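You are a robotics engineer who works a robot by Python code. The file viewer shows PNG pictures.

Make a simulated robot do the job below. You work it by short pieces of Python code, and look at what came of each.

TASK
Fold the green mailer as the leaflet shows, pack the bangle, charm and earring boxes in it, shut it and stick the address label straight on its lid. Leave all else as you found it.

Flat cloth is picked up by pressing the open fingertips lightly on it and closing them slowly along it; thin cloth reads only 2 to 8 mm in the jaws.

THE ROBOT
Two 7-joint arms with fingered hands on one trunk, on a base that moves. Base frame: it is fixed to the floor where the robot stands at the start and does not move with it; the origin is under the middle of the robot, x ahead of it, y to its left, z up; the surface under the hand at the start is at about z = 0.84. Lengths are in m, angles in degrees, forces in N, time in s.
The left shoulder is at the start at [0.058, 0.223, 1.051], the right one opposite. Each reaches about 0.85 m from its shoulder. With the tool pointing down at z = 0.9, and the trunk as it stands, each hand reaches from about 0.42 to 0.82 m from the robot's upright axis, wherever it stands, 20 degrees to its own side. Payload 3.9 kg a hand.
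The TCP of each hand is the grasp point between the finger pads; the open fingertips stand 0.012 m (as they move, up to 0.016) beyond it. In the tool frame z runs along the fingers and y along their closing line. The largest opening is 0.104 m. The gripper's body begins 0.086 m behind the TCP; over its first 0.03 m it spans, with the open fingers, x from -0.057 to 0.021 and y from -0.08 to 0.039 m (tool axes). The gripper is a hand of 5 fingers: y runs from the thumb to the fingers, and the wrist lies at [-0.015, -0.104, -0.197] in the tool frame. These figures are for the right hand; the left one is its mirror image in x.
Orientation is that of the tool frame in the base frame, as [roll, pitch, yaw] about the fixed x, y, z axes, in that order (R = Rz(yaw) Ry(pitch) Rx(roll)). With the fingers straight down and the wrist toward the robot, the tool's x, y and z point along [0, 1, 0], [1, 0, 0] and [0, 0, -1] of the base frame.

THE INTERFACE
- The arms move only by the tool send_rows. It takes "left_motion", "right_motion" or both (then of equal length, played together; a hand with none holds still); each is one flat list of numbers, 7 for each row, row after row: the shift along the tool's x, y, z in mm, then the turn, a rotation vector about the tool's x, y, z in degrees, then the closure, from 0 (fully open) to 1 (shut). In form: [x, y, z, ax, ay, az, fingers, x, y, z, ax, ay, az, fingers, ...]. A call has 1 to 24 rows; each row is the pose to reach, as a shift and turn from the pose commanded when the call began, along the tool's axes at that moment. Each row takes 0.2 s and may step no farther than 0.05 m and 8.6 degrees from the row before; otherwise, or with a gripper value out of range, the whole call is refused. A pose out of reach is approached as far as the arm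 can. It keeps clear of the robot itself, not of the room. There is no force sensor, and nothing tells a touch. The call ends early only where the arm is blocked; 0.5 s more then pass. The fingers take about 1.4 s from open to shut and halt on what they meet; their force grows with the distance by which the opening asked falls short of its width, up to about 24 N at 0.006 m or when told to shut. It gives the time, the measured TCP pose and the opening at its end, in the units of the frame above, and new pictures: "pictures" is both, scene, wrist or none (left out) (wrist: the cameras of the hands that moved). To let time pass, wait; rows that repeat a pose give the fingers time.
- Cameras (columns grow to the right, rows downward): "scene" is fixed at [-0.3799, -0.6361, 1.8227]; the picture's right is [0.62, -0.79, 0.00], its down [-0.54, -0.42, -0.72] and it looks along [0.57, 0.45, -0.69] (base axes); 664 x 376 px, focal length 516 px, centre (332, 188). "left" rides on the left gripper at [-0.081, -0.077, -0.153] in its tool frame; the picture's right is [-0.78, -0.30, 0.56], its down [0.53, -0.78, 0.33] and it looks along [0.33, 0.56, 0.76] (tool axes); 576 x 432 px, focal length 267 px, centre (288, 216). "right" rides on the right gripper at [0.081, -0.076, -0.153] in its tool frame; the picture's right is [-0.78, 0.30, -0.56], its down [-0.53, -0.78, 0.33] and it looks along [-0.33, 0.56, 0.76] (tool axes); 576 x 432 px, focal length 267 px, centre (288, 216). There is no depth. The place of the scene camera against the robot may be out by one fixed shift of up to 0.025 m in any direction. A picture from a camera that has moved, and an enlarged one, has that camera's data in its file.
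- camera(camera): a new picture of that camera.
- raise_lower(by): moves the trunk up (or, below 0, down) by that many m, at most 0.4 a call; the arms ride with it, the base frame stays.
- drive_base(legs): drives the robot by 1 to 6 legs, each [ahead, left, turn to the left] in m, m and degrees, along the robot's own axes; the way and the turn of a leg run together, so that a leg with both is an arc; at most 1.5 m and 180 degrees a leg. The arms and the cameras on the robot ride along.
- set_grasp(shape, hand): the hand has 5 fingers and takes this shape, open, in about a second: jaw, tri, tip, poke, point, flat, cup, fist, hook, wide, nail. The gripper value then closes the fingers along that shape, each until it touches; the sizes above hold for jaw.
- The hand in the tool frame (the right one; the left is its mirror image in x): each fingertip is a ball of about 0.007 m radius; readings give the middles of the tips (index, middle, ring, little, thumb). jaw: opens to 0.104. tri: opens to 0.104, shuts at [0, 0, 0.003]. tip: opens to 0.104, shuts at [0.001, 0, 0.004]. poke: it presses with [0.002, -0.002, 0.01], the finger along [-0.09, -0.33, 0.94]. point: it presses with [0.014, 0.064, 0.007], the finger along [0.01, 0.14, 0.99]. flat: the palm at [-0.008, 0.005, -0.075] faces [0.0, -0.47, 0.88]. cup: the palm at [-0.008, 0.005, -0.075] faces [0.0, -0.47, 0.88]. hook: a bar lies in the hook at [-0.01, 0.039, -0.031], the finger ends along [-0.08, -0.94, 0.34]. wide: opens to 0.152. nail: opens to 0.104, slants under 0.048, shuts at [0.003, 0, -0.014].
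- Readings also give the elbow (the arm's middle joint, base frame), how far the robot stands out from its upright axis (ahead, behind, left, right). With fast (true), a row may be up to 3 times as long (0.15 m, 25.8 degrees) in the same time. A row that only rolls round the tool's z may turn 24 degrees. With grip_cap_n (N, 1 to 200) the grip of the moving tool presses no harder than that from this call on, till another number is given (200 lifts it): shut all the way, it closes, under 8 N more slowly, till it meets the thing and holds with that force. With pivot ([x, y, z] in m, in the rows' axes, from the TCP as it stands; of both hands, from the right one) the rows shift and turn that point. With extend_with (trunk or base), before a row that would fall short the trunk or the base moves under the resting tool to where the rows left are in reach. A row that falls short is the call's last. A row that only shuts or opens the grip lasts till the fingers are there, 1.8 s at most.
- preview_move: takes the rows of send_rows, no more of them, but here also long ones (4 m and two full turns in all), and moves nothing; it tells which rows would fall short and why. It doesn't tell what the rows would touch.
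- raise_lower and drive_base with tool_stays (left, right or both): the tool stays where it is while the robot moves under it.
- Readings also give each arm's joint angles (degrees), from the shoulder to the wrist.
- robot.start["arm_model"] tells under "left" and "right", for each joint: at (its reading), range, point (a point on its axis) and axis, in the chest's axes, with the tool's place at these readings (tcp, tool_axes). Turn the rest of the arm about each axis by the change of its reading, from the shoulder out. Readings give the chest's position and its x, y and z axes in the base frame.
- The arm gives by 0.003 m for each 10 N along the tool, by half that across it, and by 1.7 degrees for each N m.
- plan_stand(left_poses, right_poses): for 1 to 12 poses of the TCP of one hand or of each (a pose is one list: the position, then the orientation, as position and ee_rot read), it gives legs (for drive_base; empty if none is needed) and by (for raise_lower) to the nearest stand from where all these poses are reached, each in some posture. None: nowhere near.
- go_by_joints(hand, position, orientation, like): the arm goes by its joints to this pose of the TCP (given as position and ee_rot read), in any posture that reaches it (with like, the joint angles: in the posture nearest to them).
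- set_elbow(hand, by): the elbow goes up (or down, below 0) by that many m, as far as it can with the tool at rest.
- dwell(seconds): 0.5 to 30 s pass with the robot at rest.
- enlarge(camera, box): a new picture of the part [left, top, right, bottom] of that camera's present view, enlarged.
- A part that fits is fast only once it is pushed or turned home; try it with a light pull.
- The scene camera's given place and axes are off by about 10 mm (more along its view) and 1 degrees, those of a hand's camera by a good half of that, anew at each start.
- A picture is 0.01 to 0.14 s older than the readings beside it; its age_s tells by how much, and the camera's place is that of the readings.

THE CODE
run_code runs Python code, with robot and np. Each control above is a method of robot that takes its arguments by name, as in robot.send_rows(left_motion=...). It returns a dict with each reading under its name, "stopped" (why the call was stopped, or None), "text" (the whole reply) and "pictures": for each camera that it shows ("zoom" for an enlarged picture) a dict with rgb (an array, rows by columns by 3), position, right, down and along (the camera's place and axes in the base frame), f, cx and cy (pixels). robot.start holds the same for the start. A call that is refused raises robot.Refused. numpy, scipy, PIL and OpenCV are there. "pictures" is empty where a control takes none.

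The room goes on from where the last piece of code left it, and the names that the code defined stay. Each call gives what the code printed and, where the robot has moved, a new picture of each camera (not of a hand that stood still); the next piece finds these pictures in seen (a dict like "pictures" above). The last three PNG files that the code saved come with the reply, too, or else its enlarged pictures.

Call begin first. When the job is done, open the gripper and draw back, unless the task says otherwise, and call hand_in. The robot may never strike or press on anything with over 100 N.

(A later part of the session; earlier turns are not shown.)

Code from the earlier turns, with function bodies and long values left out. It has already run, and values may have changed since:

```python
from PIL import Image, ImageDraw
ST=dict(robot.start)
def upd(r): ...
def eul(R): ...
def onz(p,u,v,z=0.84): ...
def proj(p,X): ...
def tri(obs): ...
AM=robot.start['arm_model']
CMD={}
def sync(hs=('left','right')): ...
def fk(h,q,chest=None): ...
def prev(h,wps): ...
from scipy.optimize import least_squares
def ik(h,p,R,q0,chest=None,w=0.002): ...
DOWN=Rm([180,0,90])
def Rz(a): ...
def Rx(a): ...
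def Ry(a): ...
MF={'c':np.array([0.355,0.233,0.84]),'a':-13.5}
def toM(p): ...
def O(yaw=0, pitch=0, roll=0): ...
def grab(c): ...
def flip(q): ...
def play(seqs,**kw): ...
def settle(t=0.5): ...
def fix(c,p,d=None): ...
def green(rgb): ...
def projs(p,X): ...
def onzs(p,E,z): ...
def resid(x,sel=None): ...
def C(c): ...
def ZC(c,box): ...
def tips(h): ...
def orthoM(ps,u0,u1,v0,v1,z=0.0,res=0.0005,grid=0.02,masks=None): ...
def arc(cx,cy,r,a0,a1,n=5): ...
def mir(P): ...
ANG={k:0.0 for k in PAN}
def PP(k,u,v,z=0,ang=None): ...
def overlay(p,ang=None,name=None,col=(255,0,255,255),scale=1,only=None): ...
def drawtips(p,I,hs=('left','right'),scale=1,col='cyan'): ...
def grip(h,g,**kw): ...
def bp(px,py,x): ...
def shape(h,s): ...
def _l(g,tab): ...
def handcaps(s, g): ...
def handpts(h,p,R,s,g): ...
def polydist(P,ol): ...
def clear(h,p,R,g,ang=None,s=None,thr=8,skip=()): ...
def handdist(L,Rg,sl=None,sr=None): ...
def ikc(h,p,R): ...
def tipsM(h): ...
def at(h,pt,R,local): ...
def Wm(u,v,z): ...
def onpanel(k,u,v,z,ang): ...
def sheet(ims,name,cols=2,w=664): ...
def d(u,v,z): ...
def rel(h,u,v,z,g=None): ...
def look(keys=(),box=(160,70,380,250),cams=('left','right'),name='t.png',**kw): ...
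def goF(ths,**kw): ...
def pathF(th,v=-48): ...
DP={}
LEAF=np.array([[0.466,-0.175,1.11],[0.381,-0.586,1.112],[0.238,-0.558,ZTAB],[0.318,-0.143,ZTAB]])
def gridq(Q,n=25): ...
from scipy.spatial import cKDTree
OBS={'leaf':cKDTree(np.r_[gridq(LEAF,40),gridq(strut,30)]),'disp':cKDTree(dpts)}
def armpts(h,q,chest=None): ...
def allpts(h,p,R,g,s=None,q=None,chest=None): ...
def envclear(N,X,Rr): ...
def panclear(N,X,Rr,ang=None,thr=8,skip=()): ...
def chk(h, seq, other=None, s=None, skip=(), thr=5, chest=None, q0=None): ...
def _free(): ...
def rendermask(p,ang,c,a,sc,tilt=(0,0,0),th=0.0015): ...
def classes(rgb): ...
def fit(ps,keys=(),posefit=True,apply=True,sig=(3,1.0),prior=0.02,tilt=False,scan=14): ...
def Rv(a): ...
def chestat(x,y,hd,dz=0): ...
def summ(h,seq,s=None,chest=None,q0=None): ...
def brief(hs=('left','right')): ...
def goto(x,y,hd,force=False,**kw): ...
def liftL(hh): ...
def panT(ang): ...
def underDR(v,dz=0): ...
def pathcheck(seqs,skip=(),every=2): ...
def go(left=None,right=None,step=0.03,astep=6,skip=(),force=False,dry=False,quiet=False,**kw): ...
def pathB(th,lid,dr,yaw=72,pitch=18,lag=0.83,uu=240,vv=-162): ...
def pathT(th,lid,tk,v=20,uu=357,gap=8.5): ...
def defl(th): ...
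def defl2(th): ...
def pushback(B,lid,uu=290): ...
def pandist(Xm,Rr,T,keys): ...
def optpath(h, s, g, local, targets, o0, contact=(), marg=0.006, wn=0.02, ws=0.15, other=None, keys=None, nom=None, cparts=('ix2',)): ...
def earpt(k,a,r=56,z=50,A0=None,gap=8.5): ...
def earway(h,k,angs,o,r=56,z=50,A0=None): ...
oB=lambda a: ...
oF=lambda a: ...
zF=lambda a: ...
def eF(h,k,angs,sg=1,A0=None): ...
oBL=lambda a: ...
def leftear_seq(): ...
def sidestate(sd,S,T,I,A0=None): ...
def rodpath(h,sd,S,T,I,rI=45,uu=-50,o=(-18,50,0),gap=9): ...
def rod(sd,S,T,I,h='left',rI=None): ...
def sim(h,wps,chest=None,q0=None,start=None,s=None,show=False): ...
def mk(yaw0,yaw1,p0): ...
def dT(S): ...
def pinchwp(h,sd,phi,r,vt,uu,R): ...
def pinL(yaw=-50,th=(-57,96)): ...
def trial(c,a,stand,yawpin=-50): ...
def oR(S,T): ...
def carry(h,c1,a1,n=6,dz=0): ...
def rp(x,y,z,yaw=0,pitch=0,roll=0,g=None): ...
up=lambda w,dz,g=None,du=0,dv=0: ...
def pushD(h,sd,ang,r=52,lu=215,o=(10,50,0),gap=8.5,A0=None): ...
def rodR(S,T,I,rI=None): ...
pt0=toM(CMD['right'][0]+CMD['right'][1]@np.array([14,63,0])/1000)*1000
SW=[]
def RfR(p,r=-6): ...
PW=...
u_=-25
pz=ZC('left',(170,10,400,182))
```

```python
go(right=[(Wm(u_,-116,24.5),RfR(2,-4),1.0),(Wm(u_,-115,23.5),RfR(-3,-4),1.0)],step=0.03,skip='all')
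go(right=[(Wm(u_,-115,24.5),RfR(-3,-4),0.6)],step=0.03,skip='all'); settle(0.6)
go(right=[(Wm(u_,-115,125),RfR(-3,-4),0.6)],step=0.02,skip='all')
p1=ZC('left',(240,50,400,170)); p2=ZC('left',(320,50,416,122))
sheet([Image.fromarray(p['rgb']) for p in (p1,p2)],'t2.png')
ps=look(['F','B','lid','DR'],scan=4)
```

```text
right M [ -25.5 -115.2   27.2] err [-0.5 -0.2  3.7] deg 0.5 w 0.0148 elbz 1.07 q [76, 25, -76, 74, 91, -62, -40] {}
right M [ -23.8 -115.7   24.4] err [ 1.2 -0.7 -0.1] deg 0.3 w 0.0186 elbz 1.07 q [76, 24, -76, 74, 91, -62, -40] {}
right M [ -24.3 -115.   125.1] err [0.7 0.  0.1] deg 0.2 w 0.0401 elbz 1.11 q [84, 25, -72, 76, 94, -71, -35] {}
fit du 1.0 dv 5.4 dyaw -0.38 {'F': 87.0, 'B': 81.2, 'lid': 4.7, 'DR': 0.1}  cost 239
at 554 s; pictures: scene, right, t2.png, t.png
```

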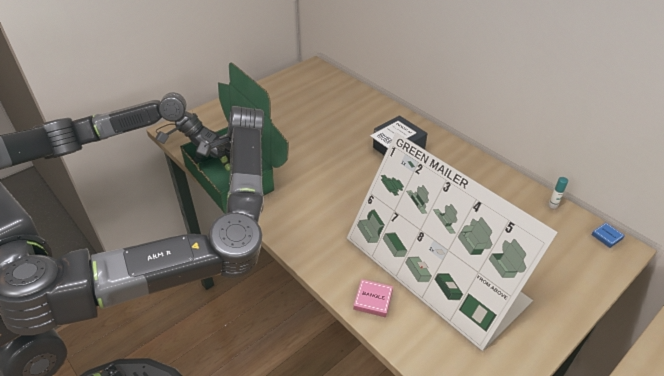

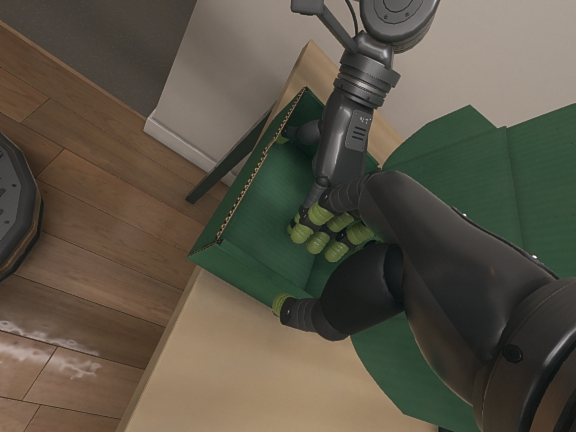

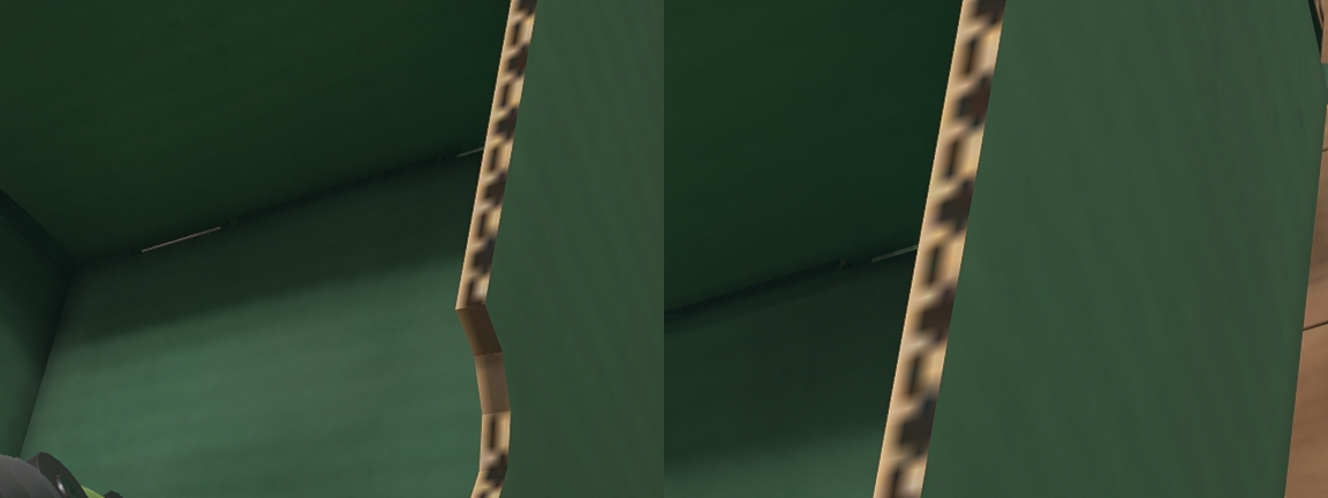

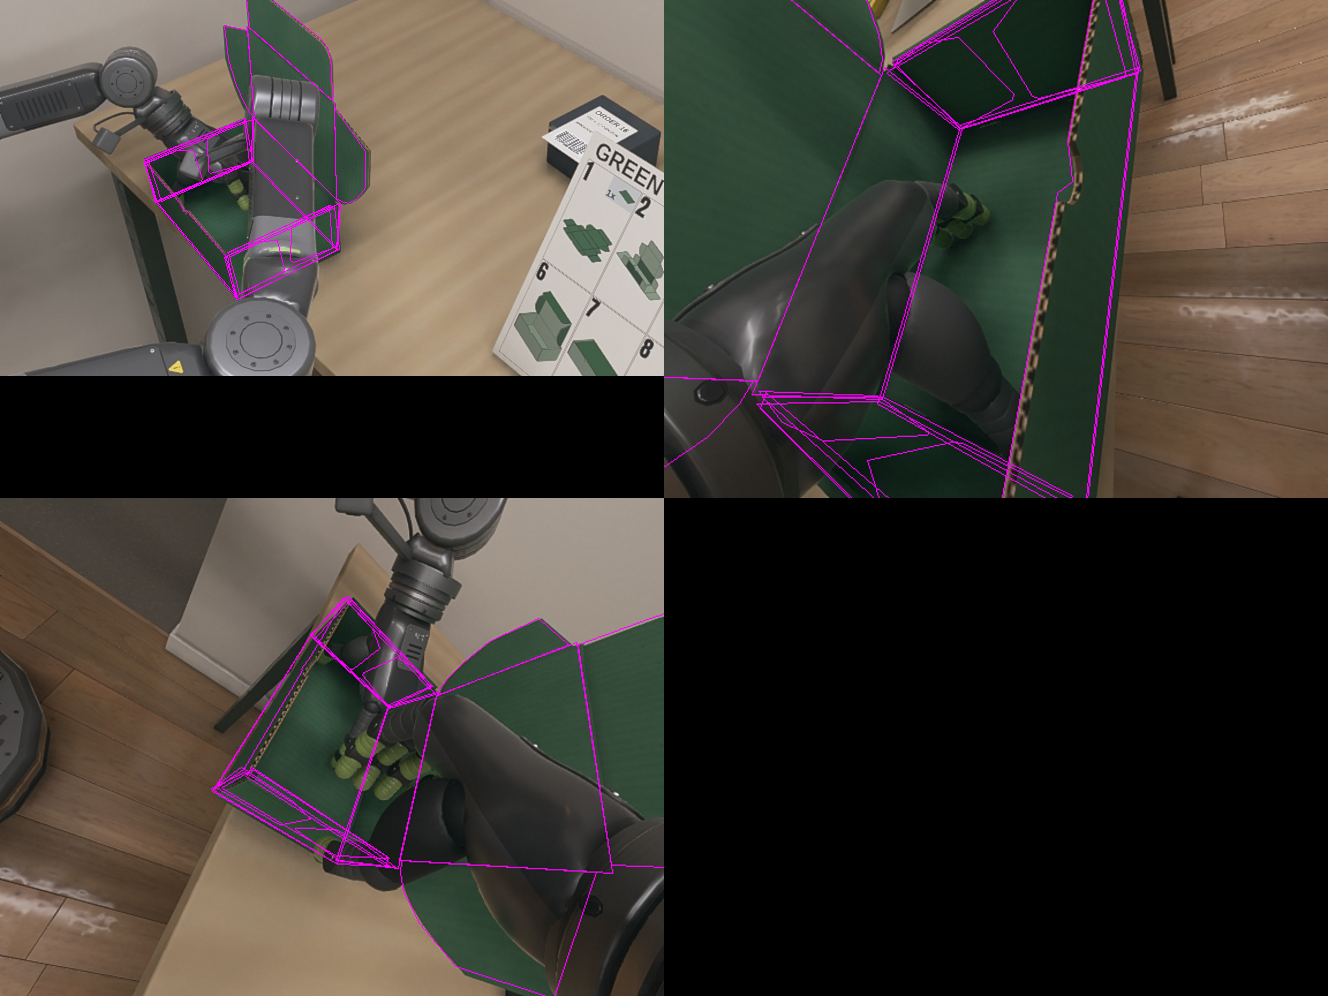

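```python
ANG.update(B=84,lid=2,DR=-2)
go(right=[(Wm(-70,-150,160),O(70,0,0),0.6),(Wm(-100,-260,170),O(35,10,0),0.6)],step=0.03)
wp=carry('left',(0.355,0.215),-10.5,4,dz=0)
sim('left',wp)
go(left=wp,step=0.01,astep=2,skip='all')
MF['c']=np.array([0.355,0.215,0.8432]); MF['a']=-10.5
ps=look([],scan=0,sig=(5,1)); print(MF, tipsM('left'))
```

```text
right M [-100.2 -262.4  170.8] err [-0.2 -2.4  0.8] deg 0.3 w 0.0401 elbz 1.13 q [82, 61, -70, 127, 61, -66, 44] {}
err 0 margin 35 j6min 63 dq 8 {'table': -2} [70, 12, -55, 44, 77, -63, -41]
left M [56.7  0.1  3.5] err [ 1.7 -1.7  2.4] deg 0.8 w 0.1214 elbz 1.04 q [70, 12, -54, 45, 76, -63, -41] {}
fit du -14.7 dv 8.6 dyaw -2.61 {}  cost 183
{'c': array([0.3421, 0.2261, 0.8432]), 'a': np.float64(-13.108985977485485)} [[ 36.1 -33.4   6.5]
 [ 50.2 -23.5   6.8]
 [ 62.8 -12.7   9.8]
 [ 71.7  -0.6  29.1]
 [-41.9  79.2   6.7]]
at 559 s; pictures: scene, right, left, t.png
```

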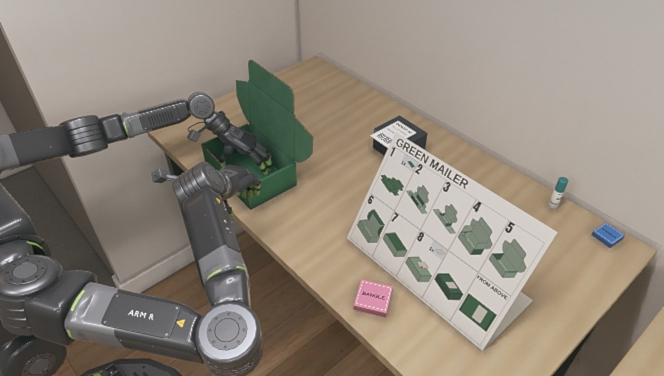

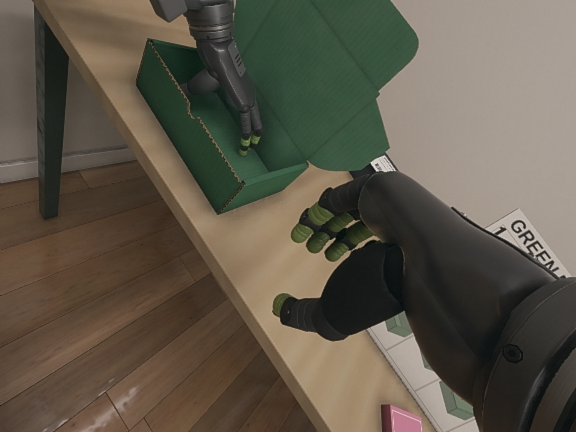

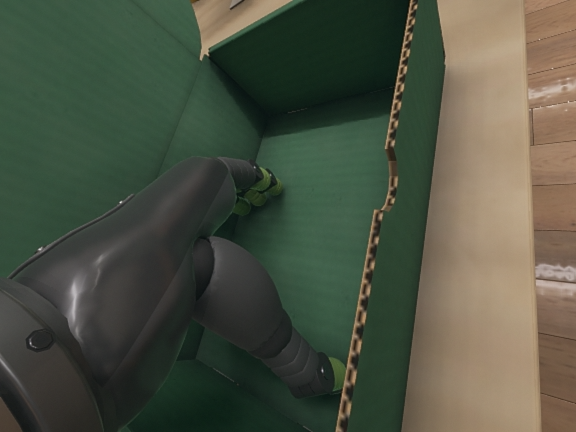

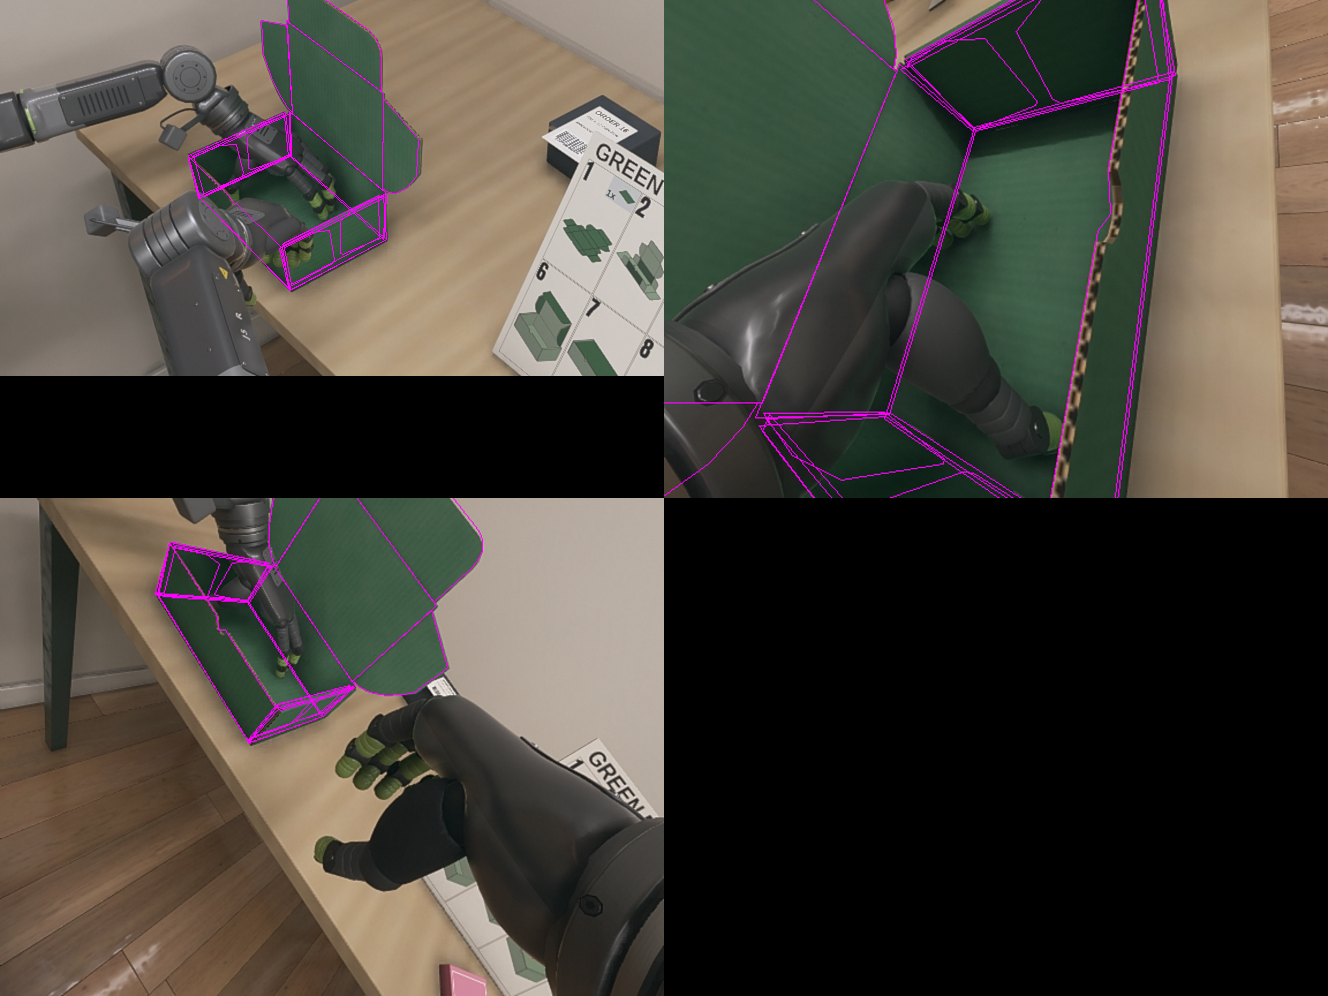

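```python
go(left=[rel('left',-5,1,5,0.25),rel('left',-12,3,12,0.42),rel('left',-18,5,25,0.55)],step=0.01,skip='all')
go(left=[rel('left',-20,10,70,0.55),(Wm(-120,110,170),O(-35,10,0),0.55)],step=0.03,skip=('base',))
ps=look(['F','B','lid','DR','DL'],scan=4)
a1=ZC('scene',(338,270,408,326)); a2=ZC('scene',(578,212,638,260)); a3=ZC('left',(230,0,400,128)); a4=ZC('right',(340,360,436,432))
sheet([Image.fromarray(p['rgb']) for p in (a1,a2,a3,a4)],'t2.png')
```

```text
left M [-17.9  30.2  25.3] err [ 2.  -0.9 -0.8] deg 0.2 w 0.0706 elbz 1.03 q [69, 17, -54, 55, 74, -66, -34] {}
left M [-119.1  109.6  169.2] err [ 0.9 -0.4 -0.8] deg 0.4 w 0.0688 elbz 1.05 q [66, 45, -44, 102, 72, -70, 3] {'wall': (74, 'elbow')}
fit du 1.4 dv 0.5 dyaw -0.43 {'F': 86.9, 'B': 79.0, 'lid': 10.1, 'DR': -1.4, 'DL': 6.5}  cost 195
at 563 s; pictures: scene, left, t.png, t2.png
```

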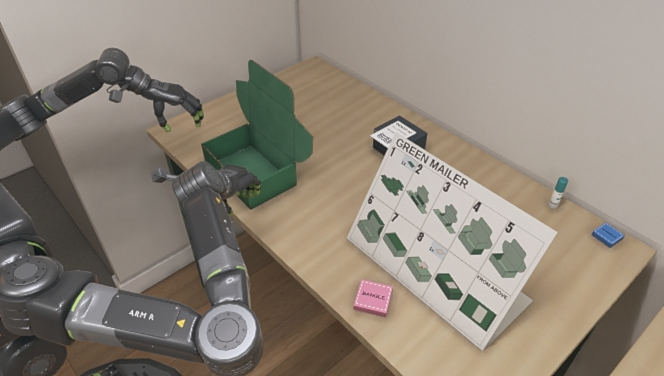

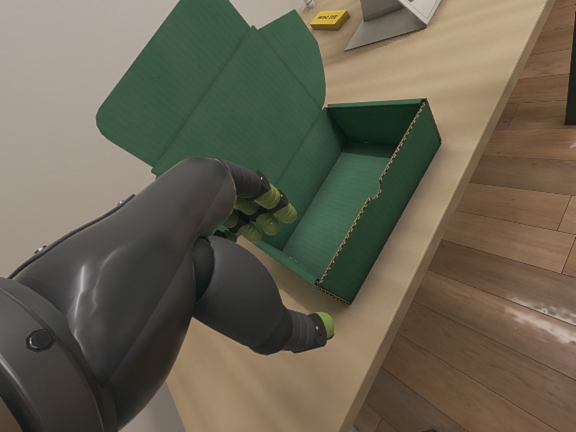

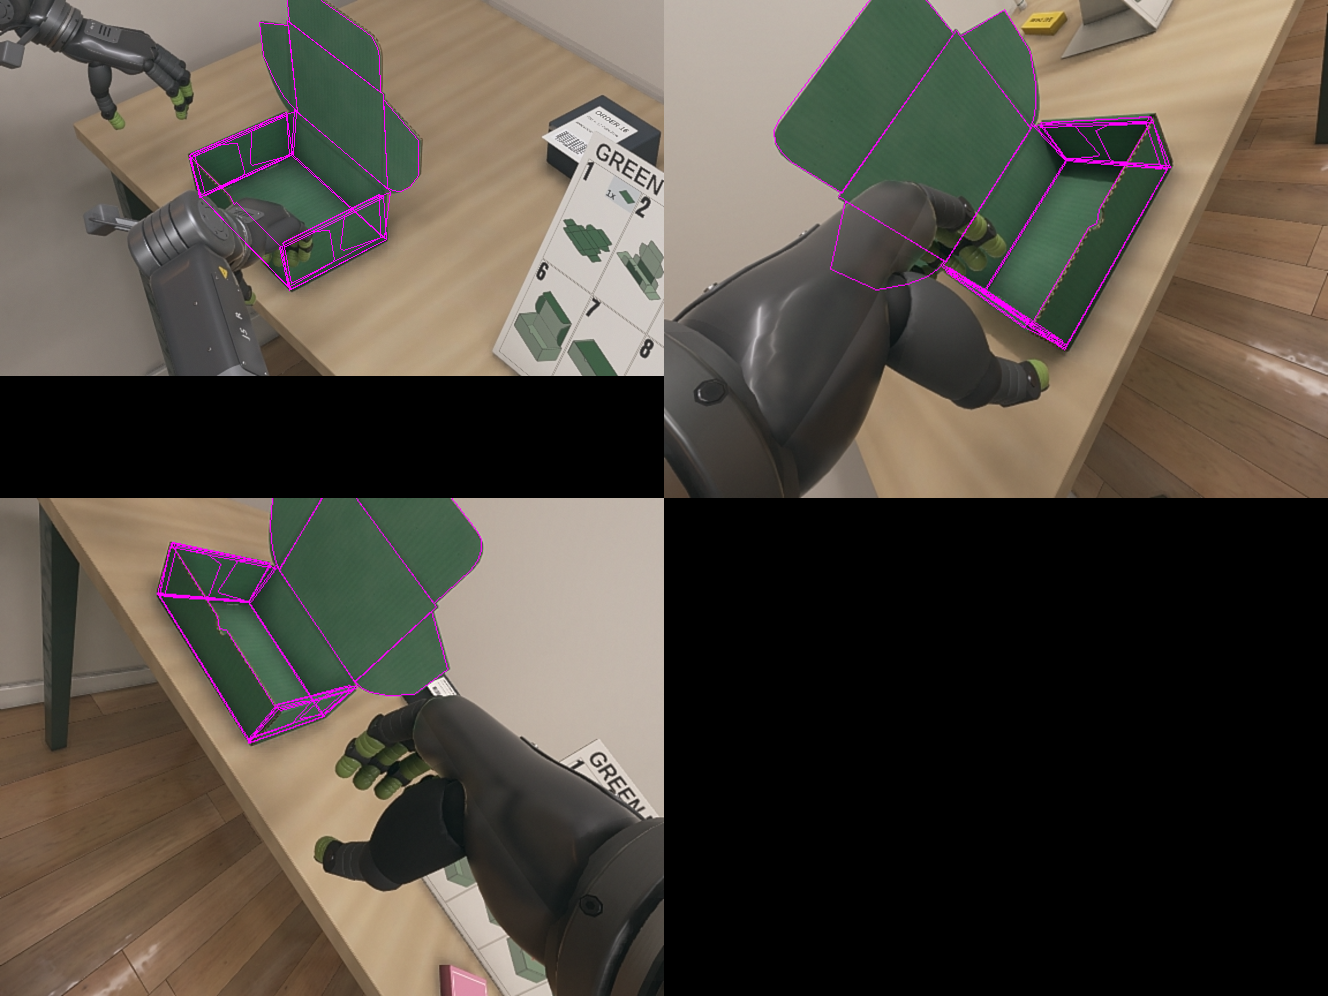

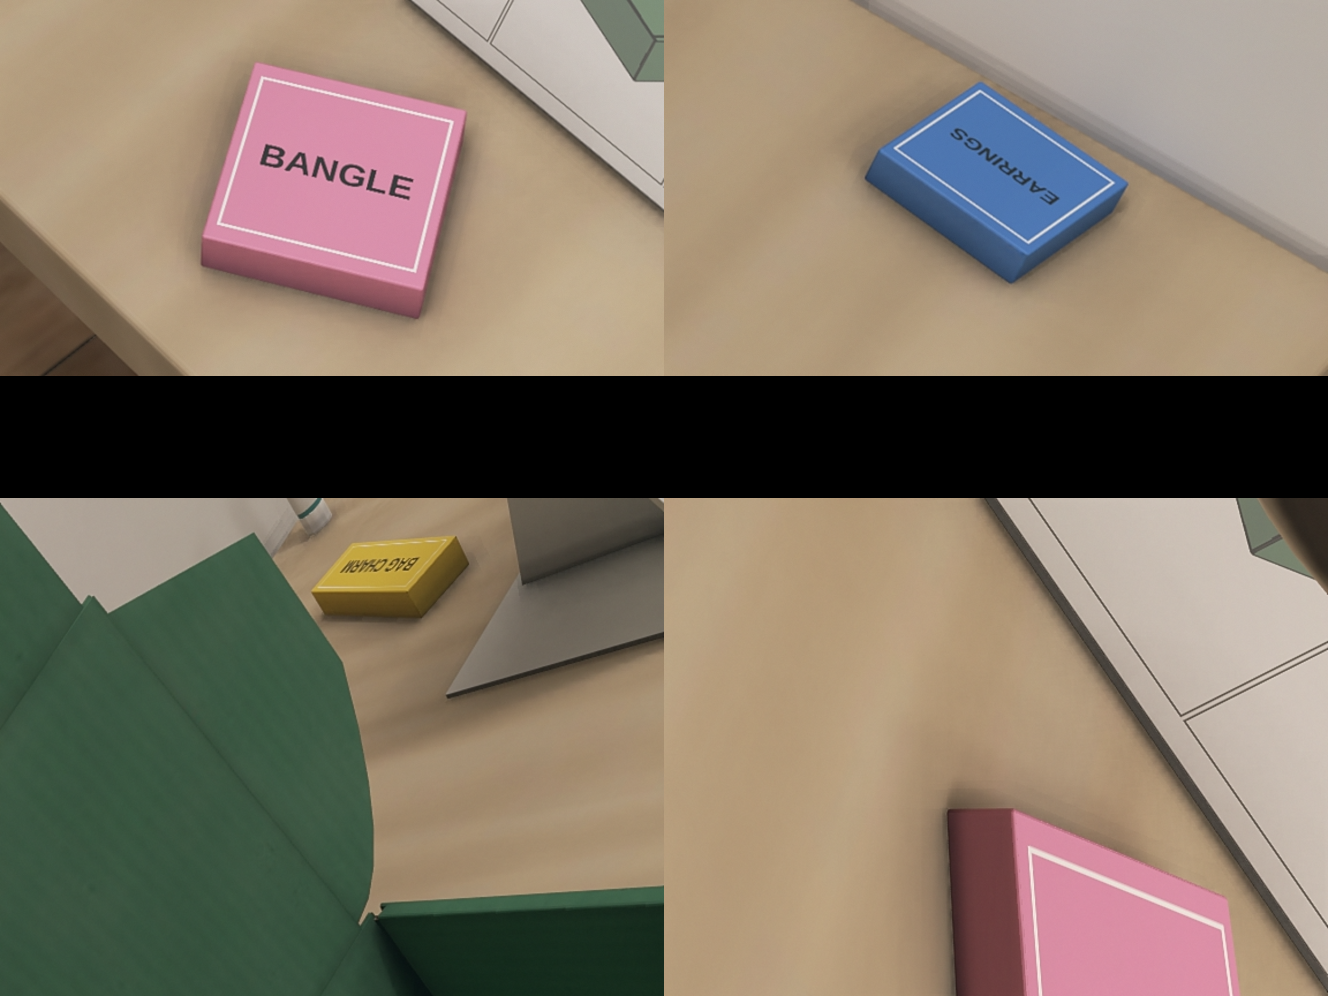

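```python
ZT_=0.8417
def boxfit(obs,x0):
    # obs: list of (pic,u,v,corner index 0-3,top?) ; x=[cx,cy,yaw,a,b,h]
    def cor_(x,i,top):
        s=[(1,1),(1,-1),(-1,-1),(-1,1)][i]
        return np.array([x[0],x[1],ZT_+(x[5] if top else 0)])+Rz(x[2])@np.array([s[0]*x[3]/2,s[1]*x[4]/2,0])
    def f(x): return np.concatenate([proj(p,cor_(x,i,t))-[u,v] for p,u,v,i,t in obs])
    s=least_squares(f,x0,x_scale=[.01,.01,5,.01,.01,.01]); print(np.round(s.x[:2],4),'yaw %.1f'%s.x[2],np.round(s.x[3:]*1000,1),'rms %.1f'%np.sqrt(np.mean(s.fun**2))); return s.x
BX={}
BX['bangle']=boxfit([(a1,256,64,0,1),(a1,466,111,1,1),(a1,423,291,2,1),(a1,202,236,3,1),(a1,201,265,3,0),(a1,419,318,2,0)],[0.21,-0.29,20,.08,.08,.02])
BX['ear']=boxfit([(a2,981-664,82,0,1),(a2,1128-664,184,1,1),(a2,1027-664,255,2,1),(a2,880-664,149,3,1),(a2,865-664,178,3,0),(a2,1012-664,283,2,0)],[0.72,-0.65,-10,.05,.07,.02])
k_=a3['rgb'].shape[1]/664
BX['charm']=boxfit([(a3,x*k_,(y-498)*k_,i,t) for x,y,i,t in ((354,542,1,1),(457,536,2,1),(409,592,3,1),(312,592,0,1),(326,614,0,0),(420,618,3,0),(469,564,2,0))],[0.6,-0.28,0,.07,.07,.02])
print([np.round(onz(a3,x*k_,(y-498)*k_,ZT_),3) for x,y in ((447,696),(523,584),(315,530))])
print(LEAF if 'LEAF' in globals() else '', DP)
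```

```text
[ 0.2017 -0.3033] yaw 21.5 [74.6 75.  16.5] rms 0.6
[ 0.73   -0.6724] yaw -18.5 [54.1 54.7 13.9] rms 0.3
[ 0.6093 -0.3468] yaw -32.9 [140.9  45.1  18.9] rms 0.6
[array([ 0.504, -0.185,  0.842]), array([ 0.48 , -0.269,  0.842]), array([ 0.763, -0.523,  0.842])]
[[ 0.466  -0.175   1.11  ]
 [ 0.381  -0.586   1.112 ]
 [ 0.238  -0.558   0.8417]
 [ 0.318  -0.143   0.8417]] {'tbl': array([ 0.7675, -0.0117,  0.9189]), 'tfl': array([0.6636, 0.0133, 0.9164]), 'bfl': array([0.6635, 0.0125, 0.846 ]), 'tbr': array([ 0.7425, -0.1248,  0.9184]), 'lfl': array([0.6269, 0.0012, 0.9203]), 'lbl': array([ 0.7373, -0.0258,  0.9212]), 'lbr': array([ 0.7236, -0.0975,  0.9205])}
at 563 s; pictures: none, as the robot has not moved
```

```python
def Ow(yaw,pitch=0,roll=0): return Rz(yaw)@Ry(-pitch)@Rx(roll)@DOWN
ANG.update(B=83,lid=6,DL=0,DR=-2)
wr=[(np.array([0.25,-0.04,1.12]),Ow(0,10),0.9),(np.array([0.40,-0.06,1.17]),Ow(-35,15),0.9)]
sim('right',wr)
go(right=wr,step=0.03)
p=C('right'); print(proj(p,np.array([0.61,-0.347,0.85])),proj(p,np.array([0.73,-0.672,0.85])))
```

```text
err 0 margin 21 j6min 68 dq 15 {} [106, 15, -76, 42, 44, -79, 53]
right M [ 121.2 -265.2  325.3] err [-0.6 -0.  -1.5] deg 0.4 w 0.0114 elbz 1.22 q [105, 15, -74, 43, 42, -80, 53] {}
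[265.2727 233.5051] [325.8405 205.7014]
at 566 s; pictures: scene, right
```

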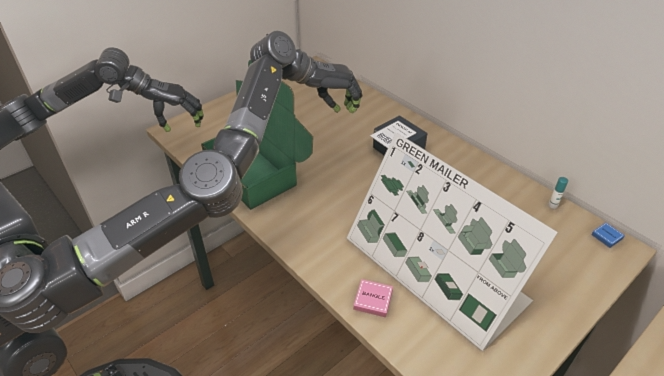

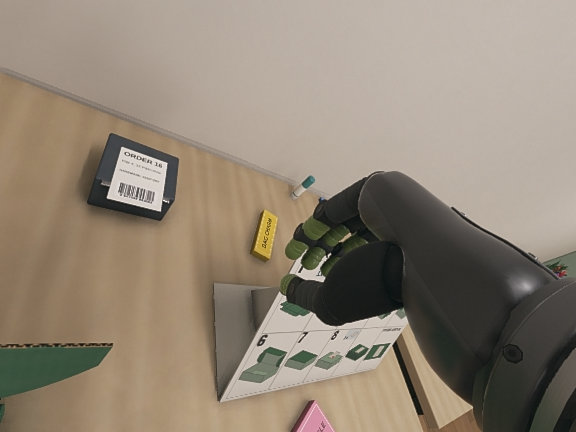

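```python
b1=ZC('right',(217,198,313,270)); b2=ZC('right',(75,130,195,220))
Image.fromarray(b1['rgb']).save('t.png'); Image.fromarray(b2['rgb']).save('t2.png')
```

```text
at 566 s; pictures: t.png, t2.png
```

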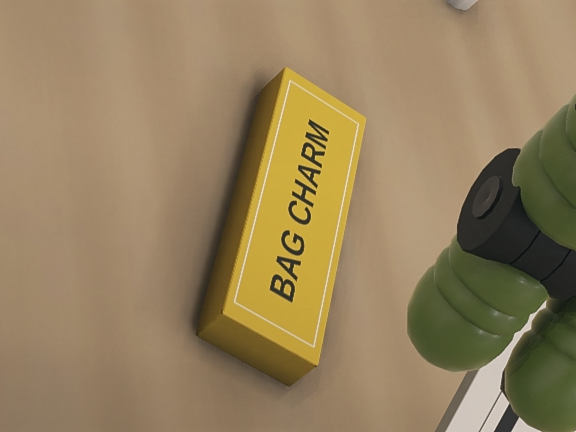

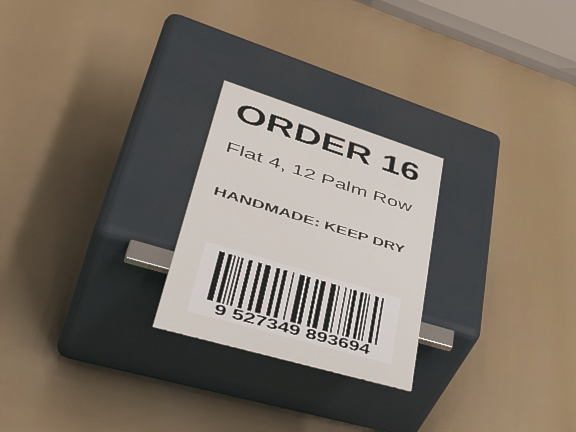

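```python
BX['charm']=boxfit([(b1,286,68,0,1),(b1,367,119,1,1),(b1,318,366,2,1),(b1,222,315,3,1),(b1,195,335,3,0),(b1,290,386,2,0),(b1,261,92,0,0)],[0.61,-0.35,-33,.14,.045,.02])
LB=[onz(b2,x,y,0.9205) for x,y in ((153,326),(224,81),(443,158),(412,391))]
print(np.round(LB,4)); print([round(np.linalg.norm(LB[i]-LB[(i+1)%4])*1000,1) for i in range(4)])
print([np.round(onz(b2,x,y,0.917),4) for x,y in ((130,241),(454,332),(125,258))])
P=lambda p,R:[float(x) for x in np.r_[p,eul(R)]]
for nm,R_ in (('down-18',Ow(-18.5)),('p30',Ow(-18.5,30)),('y71',Ow(71.5,0,-30))):
    print(nm,robot.plan_stand(right_poses=[P(np.array([0.73,-0.672,0.853]),R_)])['text'])
print(robot.plan_stand(right_poses=[P(np.array([0.61,-0.347,0.853]),Ow(57))])['text'])
print(robot.plan_stand(left_poses=[P(np.array([0.61,-0.347,0.853]),Ow(-123))])['text'])
```

```text
[ 0.6064 -0.3436] yaw -32.6 [139.6  44.7  19.1] rms 0.9
[[ 0.6232  0.0022  0.9205]
 [ 0.7333 -0.0235  0.9205]
 [ 0.717  -0.0972  0.9205]
 [ 0.6062 -0.0717  0.9205]]
[np.float64(113.1), np.float64(75.5), np.float64(113.7), np.float64(75.8)]
[array([0.658 , 0.0063, 0.917 ]), array([ 0.6357, -0.0911,  0.917 ]), array([0.651 , 0.0079, 0.917 ])]
down-18 legs: [[0.375, -0.525, 0.0], [0.0, 0.0, 30.0]]
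by: -0.1
p30 legs: [[0.375, -0.375, 0.0], [0.0, 0.0, 15.0]]
by: -0.1
y71 legs: [[0.375, -0.525, 0.0], [0.0, 0.0, 30.0]]
by: -0.1
legs: [[0.45, -0.225, 0.0]]
by: 0.0
legs: [[0.375, -0.225, 0.0], [0.0, 0.0, -60.0]]
by: -0.1
at 566 s; pictures: scene
```

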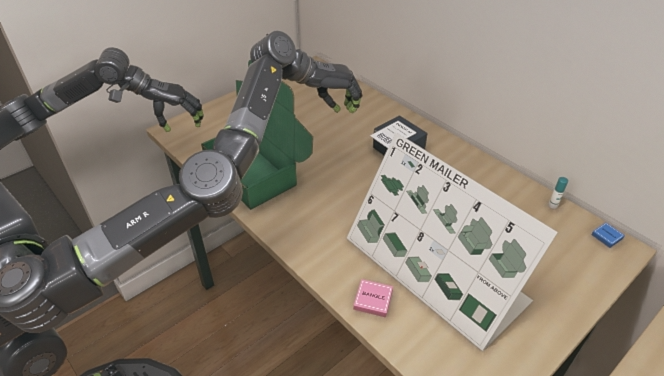

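```python
print(OBS.keys(), ST['chest position'], np.round(ST['chest axes'],3), fk('left',ST['left_joint angles'])[2][[0,1,3,5]].round(3))
gl=np.array([[0.755+0.015*np.cos(t),-0.52+0.015*np.sin(t),z] for t in np.linspace(0,6.28,12) for z in np.linspace(0.842,0.94,12)])
sc_=C('scene'); print(onz(sc_,554,208,ZT_))
OBS['glue']=cKDTree(gl)
def evalpose(h,p,R,g,stand,dz,q0,s='jaw'):
    ch=chestat(*stand,dz); q,e=ik(h,p,R,q0,ch); P_=allpts(h,p,R,g,s,q,ch); ec=envclear(*P_); pc=panclear(*P_,thr=200)
    lo,hi=np.array(AM[h]['range']).T
    return q,e,min(ec['leaf'][0],999),ec['disp'][0],min([v[1] for v in pc.values()]+[200]),np.minimum(q-lo,hi-q).min(),ec
pc_=np.array([0.606,-0.344,0.854])
for h,yaw,rolls,q0 in (('left',-122.6,(0,15),[90,30,-95,60,110,-60,-40]),):
  for roll in rolls:
    for stand in ((-0.03,0.0,-40),(-0.03,0.0,-60),(-0.03,-0.1,-40),(-0.05,-0.1,-60),(-0.05,-0.2,-30),(-0.07,-0.2,-50)):
      for dz in (0,0.1):
        q,e,l,di,pa,mar,ec=evalpose(h,pc_,Ow(yaw,0,roll),0.3,stand,dz,q0)
        print(h,roll,stand,dz,'err %.0f'%e,'leaf',ec['leaf'],'disp',di,'mailer',pa,'mar %.0f'%mar,np.round(q).astype(int).tolist())
```

```text
dict_keys(['leaf', 'disp']) [-0.323, 0.2539, 1.1552] [[ 0.993 -0.106 -0.056]
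 [ 0.106  0.994 -0.   ]
 [ 0.056 -0.006  0.998]] [[-0.268  0.401  1.154]
 [-0.261  0.471  1.154]
 [-0.019  0.67   1.055]
 [ 0.166  0.471  1.189]]
[ 0.7498 -0.5262  0.8417]
left 0 (-0.03, 0.0, -40) 0 err 37 leaf (10, 'fore') disp 135 mailer 23 mar 5 [84, 6, -83, 7, 120, -68, -90]
left 0 (-0.03, 0.0, -40) 0.1 err 52 leaf (2, 'fore') disp 144 mailer 58 mar 5 [75, 5, -76, 7, 115, -58, -95]
left 0 (-0.03, 0.0, -60) 0 err 0 leaf (43, 'fore') disp 126 mailer 23 mar 28 [81, 39, -83, 30, 123, -72, -81]
left 0 (-0.03, 0.0, -60) 0.1 err 8 leaf (-3, 'fore') disp 149 mailer 93 mar 5 [72, 27, -82, 7, 128, -69, -97]
left 0 (-0.03, -0.1, -40) 0 err 3 leaf (-21, 'fore') disp 145 mailer 73 mar 5 [83, 13, -79, 7, 117, -82, -94]
left 0 (-0.03, -0.1, -40) 0.1 err 17 leaf (-22, 'fore') disp 149 mailer 100 mar 5 [74, 13, -78, 7, 119, -71, -100]
left 0 (-0.05, -0.1, -60) 0 err 0 leaf (49, 'fore') disp 127 mailer 41 mar 38 [79, 58, -85, 51, 126, -69, -80]
left 0 (-0.05, -0.1, -60) 0.1 err 0 leaf (22, 'fore') disp 149 mailer 95 mar 34 [67, 49, -80, 36, 128, -66, -92]
left 0 (-0.05, -0.2, -30) 0 err 9 leaf (-46, 'fore') disp 149 mailer 110 mar 5 [84, 11, -95, 7, 132, -84, -101]
left 0 (-0.05, -0.2, -30) 0.1 err 24 leaf (-38, 'fore') disp 149 mailer 130 mar 5 [74, 11, -74, 7, 113, -74, -106]
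left 0 (-0.07, -0.2, -50) 0 err 0 leaf (11, 'fore') disp 137 mailer 60 mar 39 [79, 53, -84, 45, 125, -76, -88]
left 0 (-0.07, -0.2, -50) 0.1 err 0 leaf (-22, 'fore') disp 149 mailer 118 mar 25 [69, 43, -80, 27, 127, -74, -101]
left 15 (-0.03, 0.0, -40) 0 err 6 leaf (9, 'fore') disp 132 mailer 21 mar 5 [83, 5, -73, 7, 111, -64, -97]
left 15 (-0.03, 0.0, -40) 0.1 err 22 leaf (2, 'fore') disp 134 mailer 54 mar 5 [74, 5, -79, 7, 120, -53, -105]
left 15 (-0.03, 0.0, -60) 0 err 0 leaf (66, 'cam') disp 115 mailer -4 mar 48 [79, 52, -86, 59, 116, -51, -75]
left 15 (-0.03, 0.0, -60) 0.1 err 0 leaf (55, 'fore') disp 131 mailer 32 mar 44 [67, 45, -81, 46, 120, -46, -87]
left 15 (-0.03, -0.1, -40) 0 err 0 leaf (53, 'fore') disp 119 mailer 5 mar 48 [80, 34, -84, 51, 116, -57, -83]
left 15 (-0.03, -0.1, -40) 0.1 err 0 leaf (27, 'fore') disp 134 mailer 48 mar 34 [71, 27, -81, 36, 119, -54, -96]
left 15 (-0.05, -0.1, -60) 0 err 0 leaf (65, 'fore') disp 121 mailer 27 mar 43 [78, 68, -88, 71, 121, -50, -80]
left 15 (-0.05, -0.1, -60) 0.1 err 0 leaf (50, 'fore') disp 134 mailer 59 mar 38 [63, 61, -81, 60, 126, -44, -92]
left 15 (-0.05, -0.2, -30) 0 err 0 leaf (20, 'fore') disp 128 mailer 11 mar 43 [80, 30, -83, 45, 119, -65, -94]
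left 15 (-0.05, -0.2, -30) 0.1 err 0 leaf (-16, 'fore') disp 134 mailer 78 mar 24 [72, 21, -80, 26, 121, -63, -108]
left 15 (-0.07, -0.2, -50) 0 err 0 leaf (38, 'fore') disp 127 mailer 18 mar 40 [77, 64, -85, 67, 124, -57, -90]
left 15 (-0.07, -0.2, -50) 0.1 err 0 leaf (21, 'fore') disp 134 mailer 68 mar 37 [63, 57, -79, 56, 127, -52, -101]
at 566 s; pictures: none, as the robot has not moved
```

```python
pc_=np.array([0.606,-0.344,0.854])+Rz(-32.6)@np.array([-0.012,0,0])
for stand in ((-0.04,-0.08,-60),(-0.06,-0.12,-70),(-0.04,-0.12,-50)):
  for dz in (0,0.08):
    for q0 in ([80,50,-90,55,120,-55,-80],[110,50,-125,55,140,-55,-70],[135,45,-145,55,150,-55,-60]):
        q,e,l,di,pa,mar,ec=evalpose('left',pc_,Ow(-122.6,0,12),0.3,stand,dz,q0)
        el=fk('left',q,chestat(*stand,dz))[2][3]
        print(stand,dz,'err %.0f'%e,'leaf',ec['leaf'],'disp',di,'mailer',pa,'mar %.0f'%mar,np.round(q).astype(int).tolist(),el.round(2))
```

```text
(-0.04, -0.08, -60) 0 err 0 leaf (63, 'cam') disp 121 mailer 21 mar 43 [80, 66, -90, 72, 121, -51, -76] [0.49 0.03 1.12]
(-0.04, -0.08, -60) 0 err 0 leaf (63, 'cam') disp 133 mailer 41 mar 23 [101, 63, -123, 72, 141, -43, -85] [0.49 0.01 1.17]
(-0.04, -0.08, -60) 0 err 0 leaf (61, 'fore') disp 136 mailer 56 mar 9 [110, 60, -138, 72, 153, -40, -92] [ 0.49 -0.    1.19]
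(-0.04, -0.08, -60) 0.08 err 0 leaf (61, 'fore') disp 134 mailer 50 mar 38 [70, 61, -88, 64, 126, -45, -85] [0.49 0.01 1.16]
(-0.04, -0.08, -60) 0.08 err 0 leaf (59, 'fore') disp 136 mailer 78 mar 16 [86, 59, -118, 64, 148, -38, -96] [ 0.49 -0.01  1.2 ]
(-0.04, -0.08, -60) 0.08 err 0 leaf (58, 'fore') disp 136 mailer 93 mar 4 [93, 57, -130, 64, 160, -36, -102] [ 0.49 -0.03  1.22]
(-0.06, -0.12, -70) 0 err 0 leaf (58, 'fore') disp 130 mailer 43 mar 35 [77, 87, -92, 79, 129, -49, -84] [0.48 0.01 1.14]
(-0.06, -0.12, -70) 0 err 0 leaf (57, 'fore') disp 132 mailer 47 mar 20 [109, 87, -127, 79, 133, -47, -86] [0.48 0.01 1.15]
(-0.06, -0.12, -70) 0 err 0 leaf (56, 'fore') disp 134 mailer 52 mar 0 [127, 85, -147, 79, 136, -46, -88] [0.48 0.   1.16]
(-0.06, -0.12, -70) 0.08 err 0 leaf (52, 'fore') disp 136 mailer 83 mar 23 [65, 81, -92, 72, 141, -41, -97] [ 0.48 -0.02  1.2 ]
(-0.06, -0.12, -70) 0.08 err 0 leaf (53, 'fore') disp 136 mailer 104 mar 12 [92, 80, -126, 72, 152, -38, -104] [ 0.48 -0.03  1.22]
(-0.06, -0.12, -70) 0.08 err 0 leaf (53, 'fore') disp 136 mailer 118 mar 4 [103, 77, -141, 72, 160, -37, -108] [ 0.48 -0.04  1.23]
(-0.04, -0.12, -50) 0 err 0 leaf (62, 'fore') disp 121 mailer 21 mar 43 [81, 56, -89, 67, 121, -54, -79] [0.47 0.02 1.11]
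(-0.04, -0.12, -50) 0 err 0 leaf (54, 'fore') disp 134 mailer 47 mar 21 [98, 53, -120, 67, 143, -46, -88] [0.48 0.   1.16]
(-0.04, -0.12, -50) 0 err 0 leaf (50, 'fore') disp 136 mailer 63 mar 8 [105, 50, -134, 67, 156, -43, -96] [ 0.47 -0.01  1.19]
(-0.04, -0.12, -50) 0.08 err 0 leaf (49, 'fore') disp 133 mailer 48 mar 40 [72, 51, -88, 59, 124, -49, -88] [ 0.46 -0.    1.15]
(-0.04, -0.12, -50) 0.08 err 0 leaf (48, 'fore') disp 136 mailer 78 mar 17 [85, 49, -115, 59, 147, -43, -97] [ 0.47 -0.02  1.19]
(-0.04, -0.12, -50) 0.08 err 0 leaf (47, 'fore') disp 136 mailer 95 mar 5 [91, 47, -127, 59, 159, -40, -104] [ 0.47 -0.03  1.21]
at 566 s; pictures: none, as the robot has not moved
```

```python
go(right=[(np.array([0.25,-0.04,1.14]),Ow(0,10),0.6),rp(0.44,-0.22,1.08,20,15,0,0.6)],step=0.04)
r=upd(robot.raise_lower(by=0.11)); sync(); print(r['stopped'],ST['chest position'],np.round(ST['chest axes'],3),ST['trunk travel left (down, up)'])
shape('left','jaw')
wl=[rp(0.46,0.26,1.24,-45,15,0,0.5)]
sim('left',wl); go(left=wl,step=0.03); print(ST['left_elbow'],ST['right_elbow'],ST['stands out'])
```

```text
right M [-178.7 -287.   238. ] err [-1.9 -0.5  1.2] deg 0.2 w 0.0408 elbz 1.15 q [89, 72, -64, 132, 70, -68, 43] {}
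None [-0.3383, 0.2552, 1.2654] [[ 0.994 -0.106 -0.002]
 [ 0.106  0.994  0.   ]
 [ 0.002 -0.001  1.   ]] [-0.379, 0.012]
err 0 margin 32 j6min 77 dq 5 {'wall': 82} [60, 57, -21, 107, 90, -83, -5]
left M [-222.2  191.1  396.8] err [-1.4 -0.8  0. ] deg 0.1 w 0.0507 elbz 1.19 q [60, 57, -21, 107, 90, -84, -5] {'wall': (88, 'elbow')}
[-0.0785, 0.723, 1.1933] [-0.2041, -0.2729, 1.213] [0.521, 0.311, 0.573, 0.588]
at 574 s; pictures: scene, right, left
```

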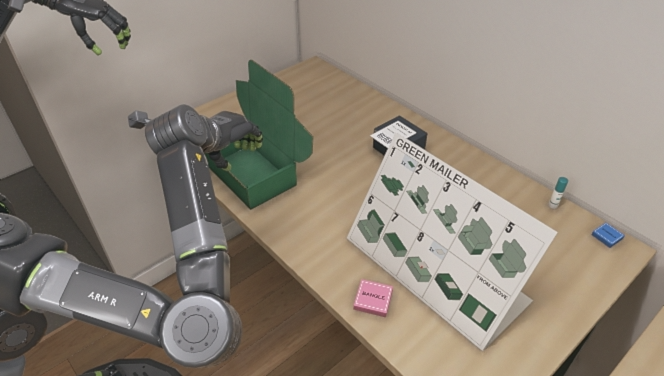

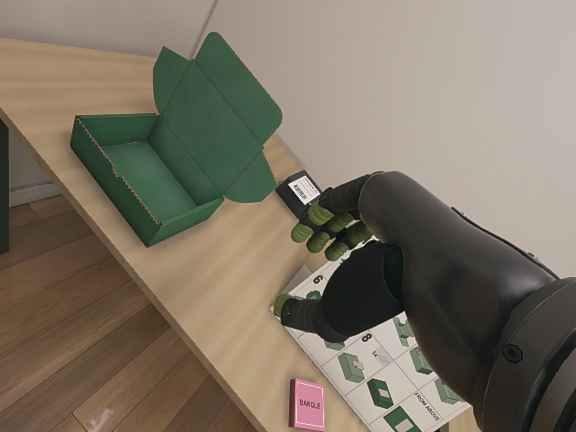

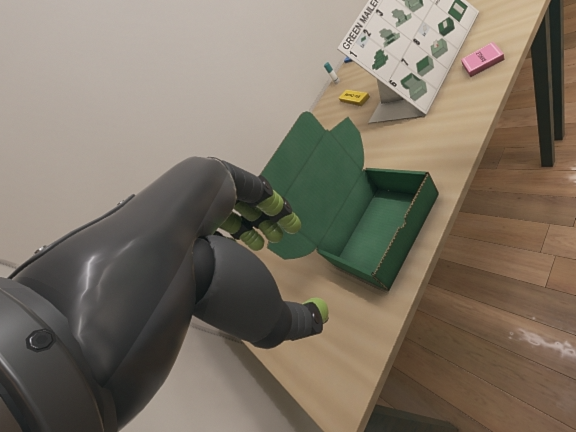

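```python
goto(-0.28,-0.06,-5.9)
r=upd(robot.set_elbow(hand='left',by=0.14)); sync(); print(ST['left_elbow'],np.round(ST['left_joint angles']))
goto(-0.28,-0.06,-45)
sA=C('scene'); poseA=list(ST['robot x, y, heading'])
goto(-0.15,-0.08,-45)
sB=C('scene'); poseB=list(ST['robot x, y, heading'])
Image.fromarray(sA['rgb']).save('t.png'); Image.fromarray(C('right')['rgb']).save('t2.png'); Image.fromarray(C('left')['rgb']).save('t3.png')
```

```text
base [-0.2805, -0.0611, -6.3] None
[-0.1147, 0.4537, 1.3267] [ 126.   72. -107.  107.  116.  -53.  -12.]
base [-0.2803, -0.0652, -44.6] None
base [-0.1547, -0.0765, -44.9] None
at 583 s; pictures: scene, right, left, t.png, t2.png, t3.png
```

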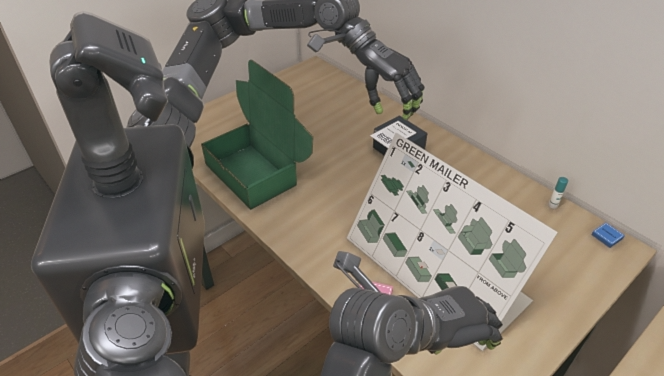

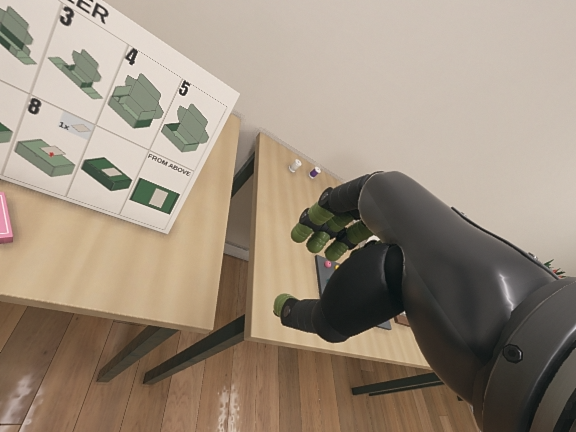

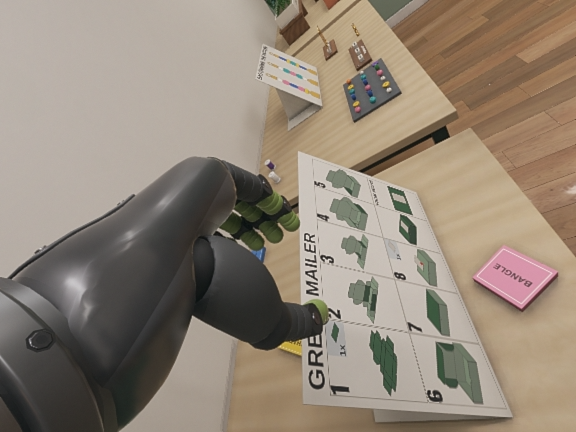

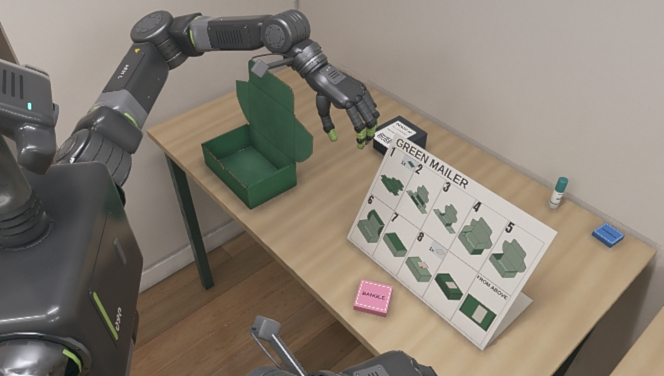

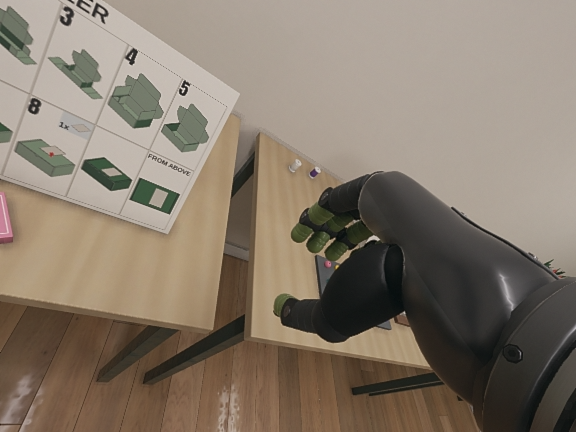

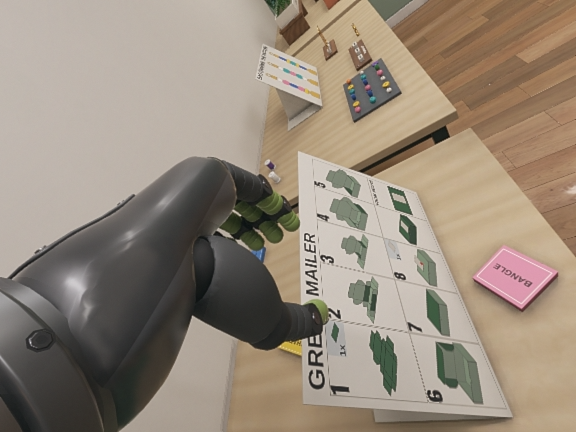

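```python
def inrobot(p,pose_):
    q=dict(p); R=Rz(-pose_[2]); q['position']=R@(np.array(p['position'])-[pose_[0],pose_[1],0])
    for k in ('right','down','along'): q[k]=R@np.array(p[k])
    return q
A_,B_=inrobot(sA,poseA),inrobot(sB,poseB)
for nm,a_,b_ in (('TL',(108,165),(182,127)),('BL',(141,268),(205,235)),('logo top',(93,294),(180,240)),('logo bot',(112,340),(192,288))):
    print(nm,[np.round(x,3) for x in tri([(A_,*a_),(B_,*b_)])[:1]],tri([(A_,*a_),(B_,*b_)])[1])
print(ST['stands out'])
```

```text
TL [array([0.08 , 0.096, 1.362])] [array([0.1, 0.2]), array([-0.1, -0.2])]
BL [array([0.076, 0.081, 1.136])] [array([2. , 3.7]), array([-1.8, -3.5])]
logo top [array([ 0.082, -0.095,  1.313])] [array([0.9, 1.3]), array([-0.8, -1.2])]
logo bot [array([ 0.08 , -0.104,  1.219])] [array([1.5, 2.3]), array([-1.4, -2.1])]
[0.521, 0.313, 0.6, 0.587]
at 583 s; pictures: none, as the robot has not moved
```

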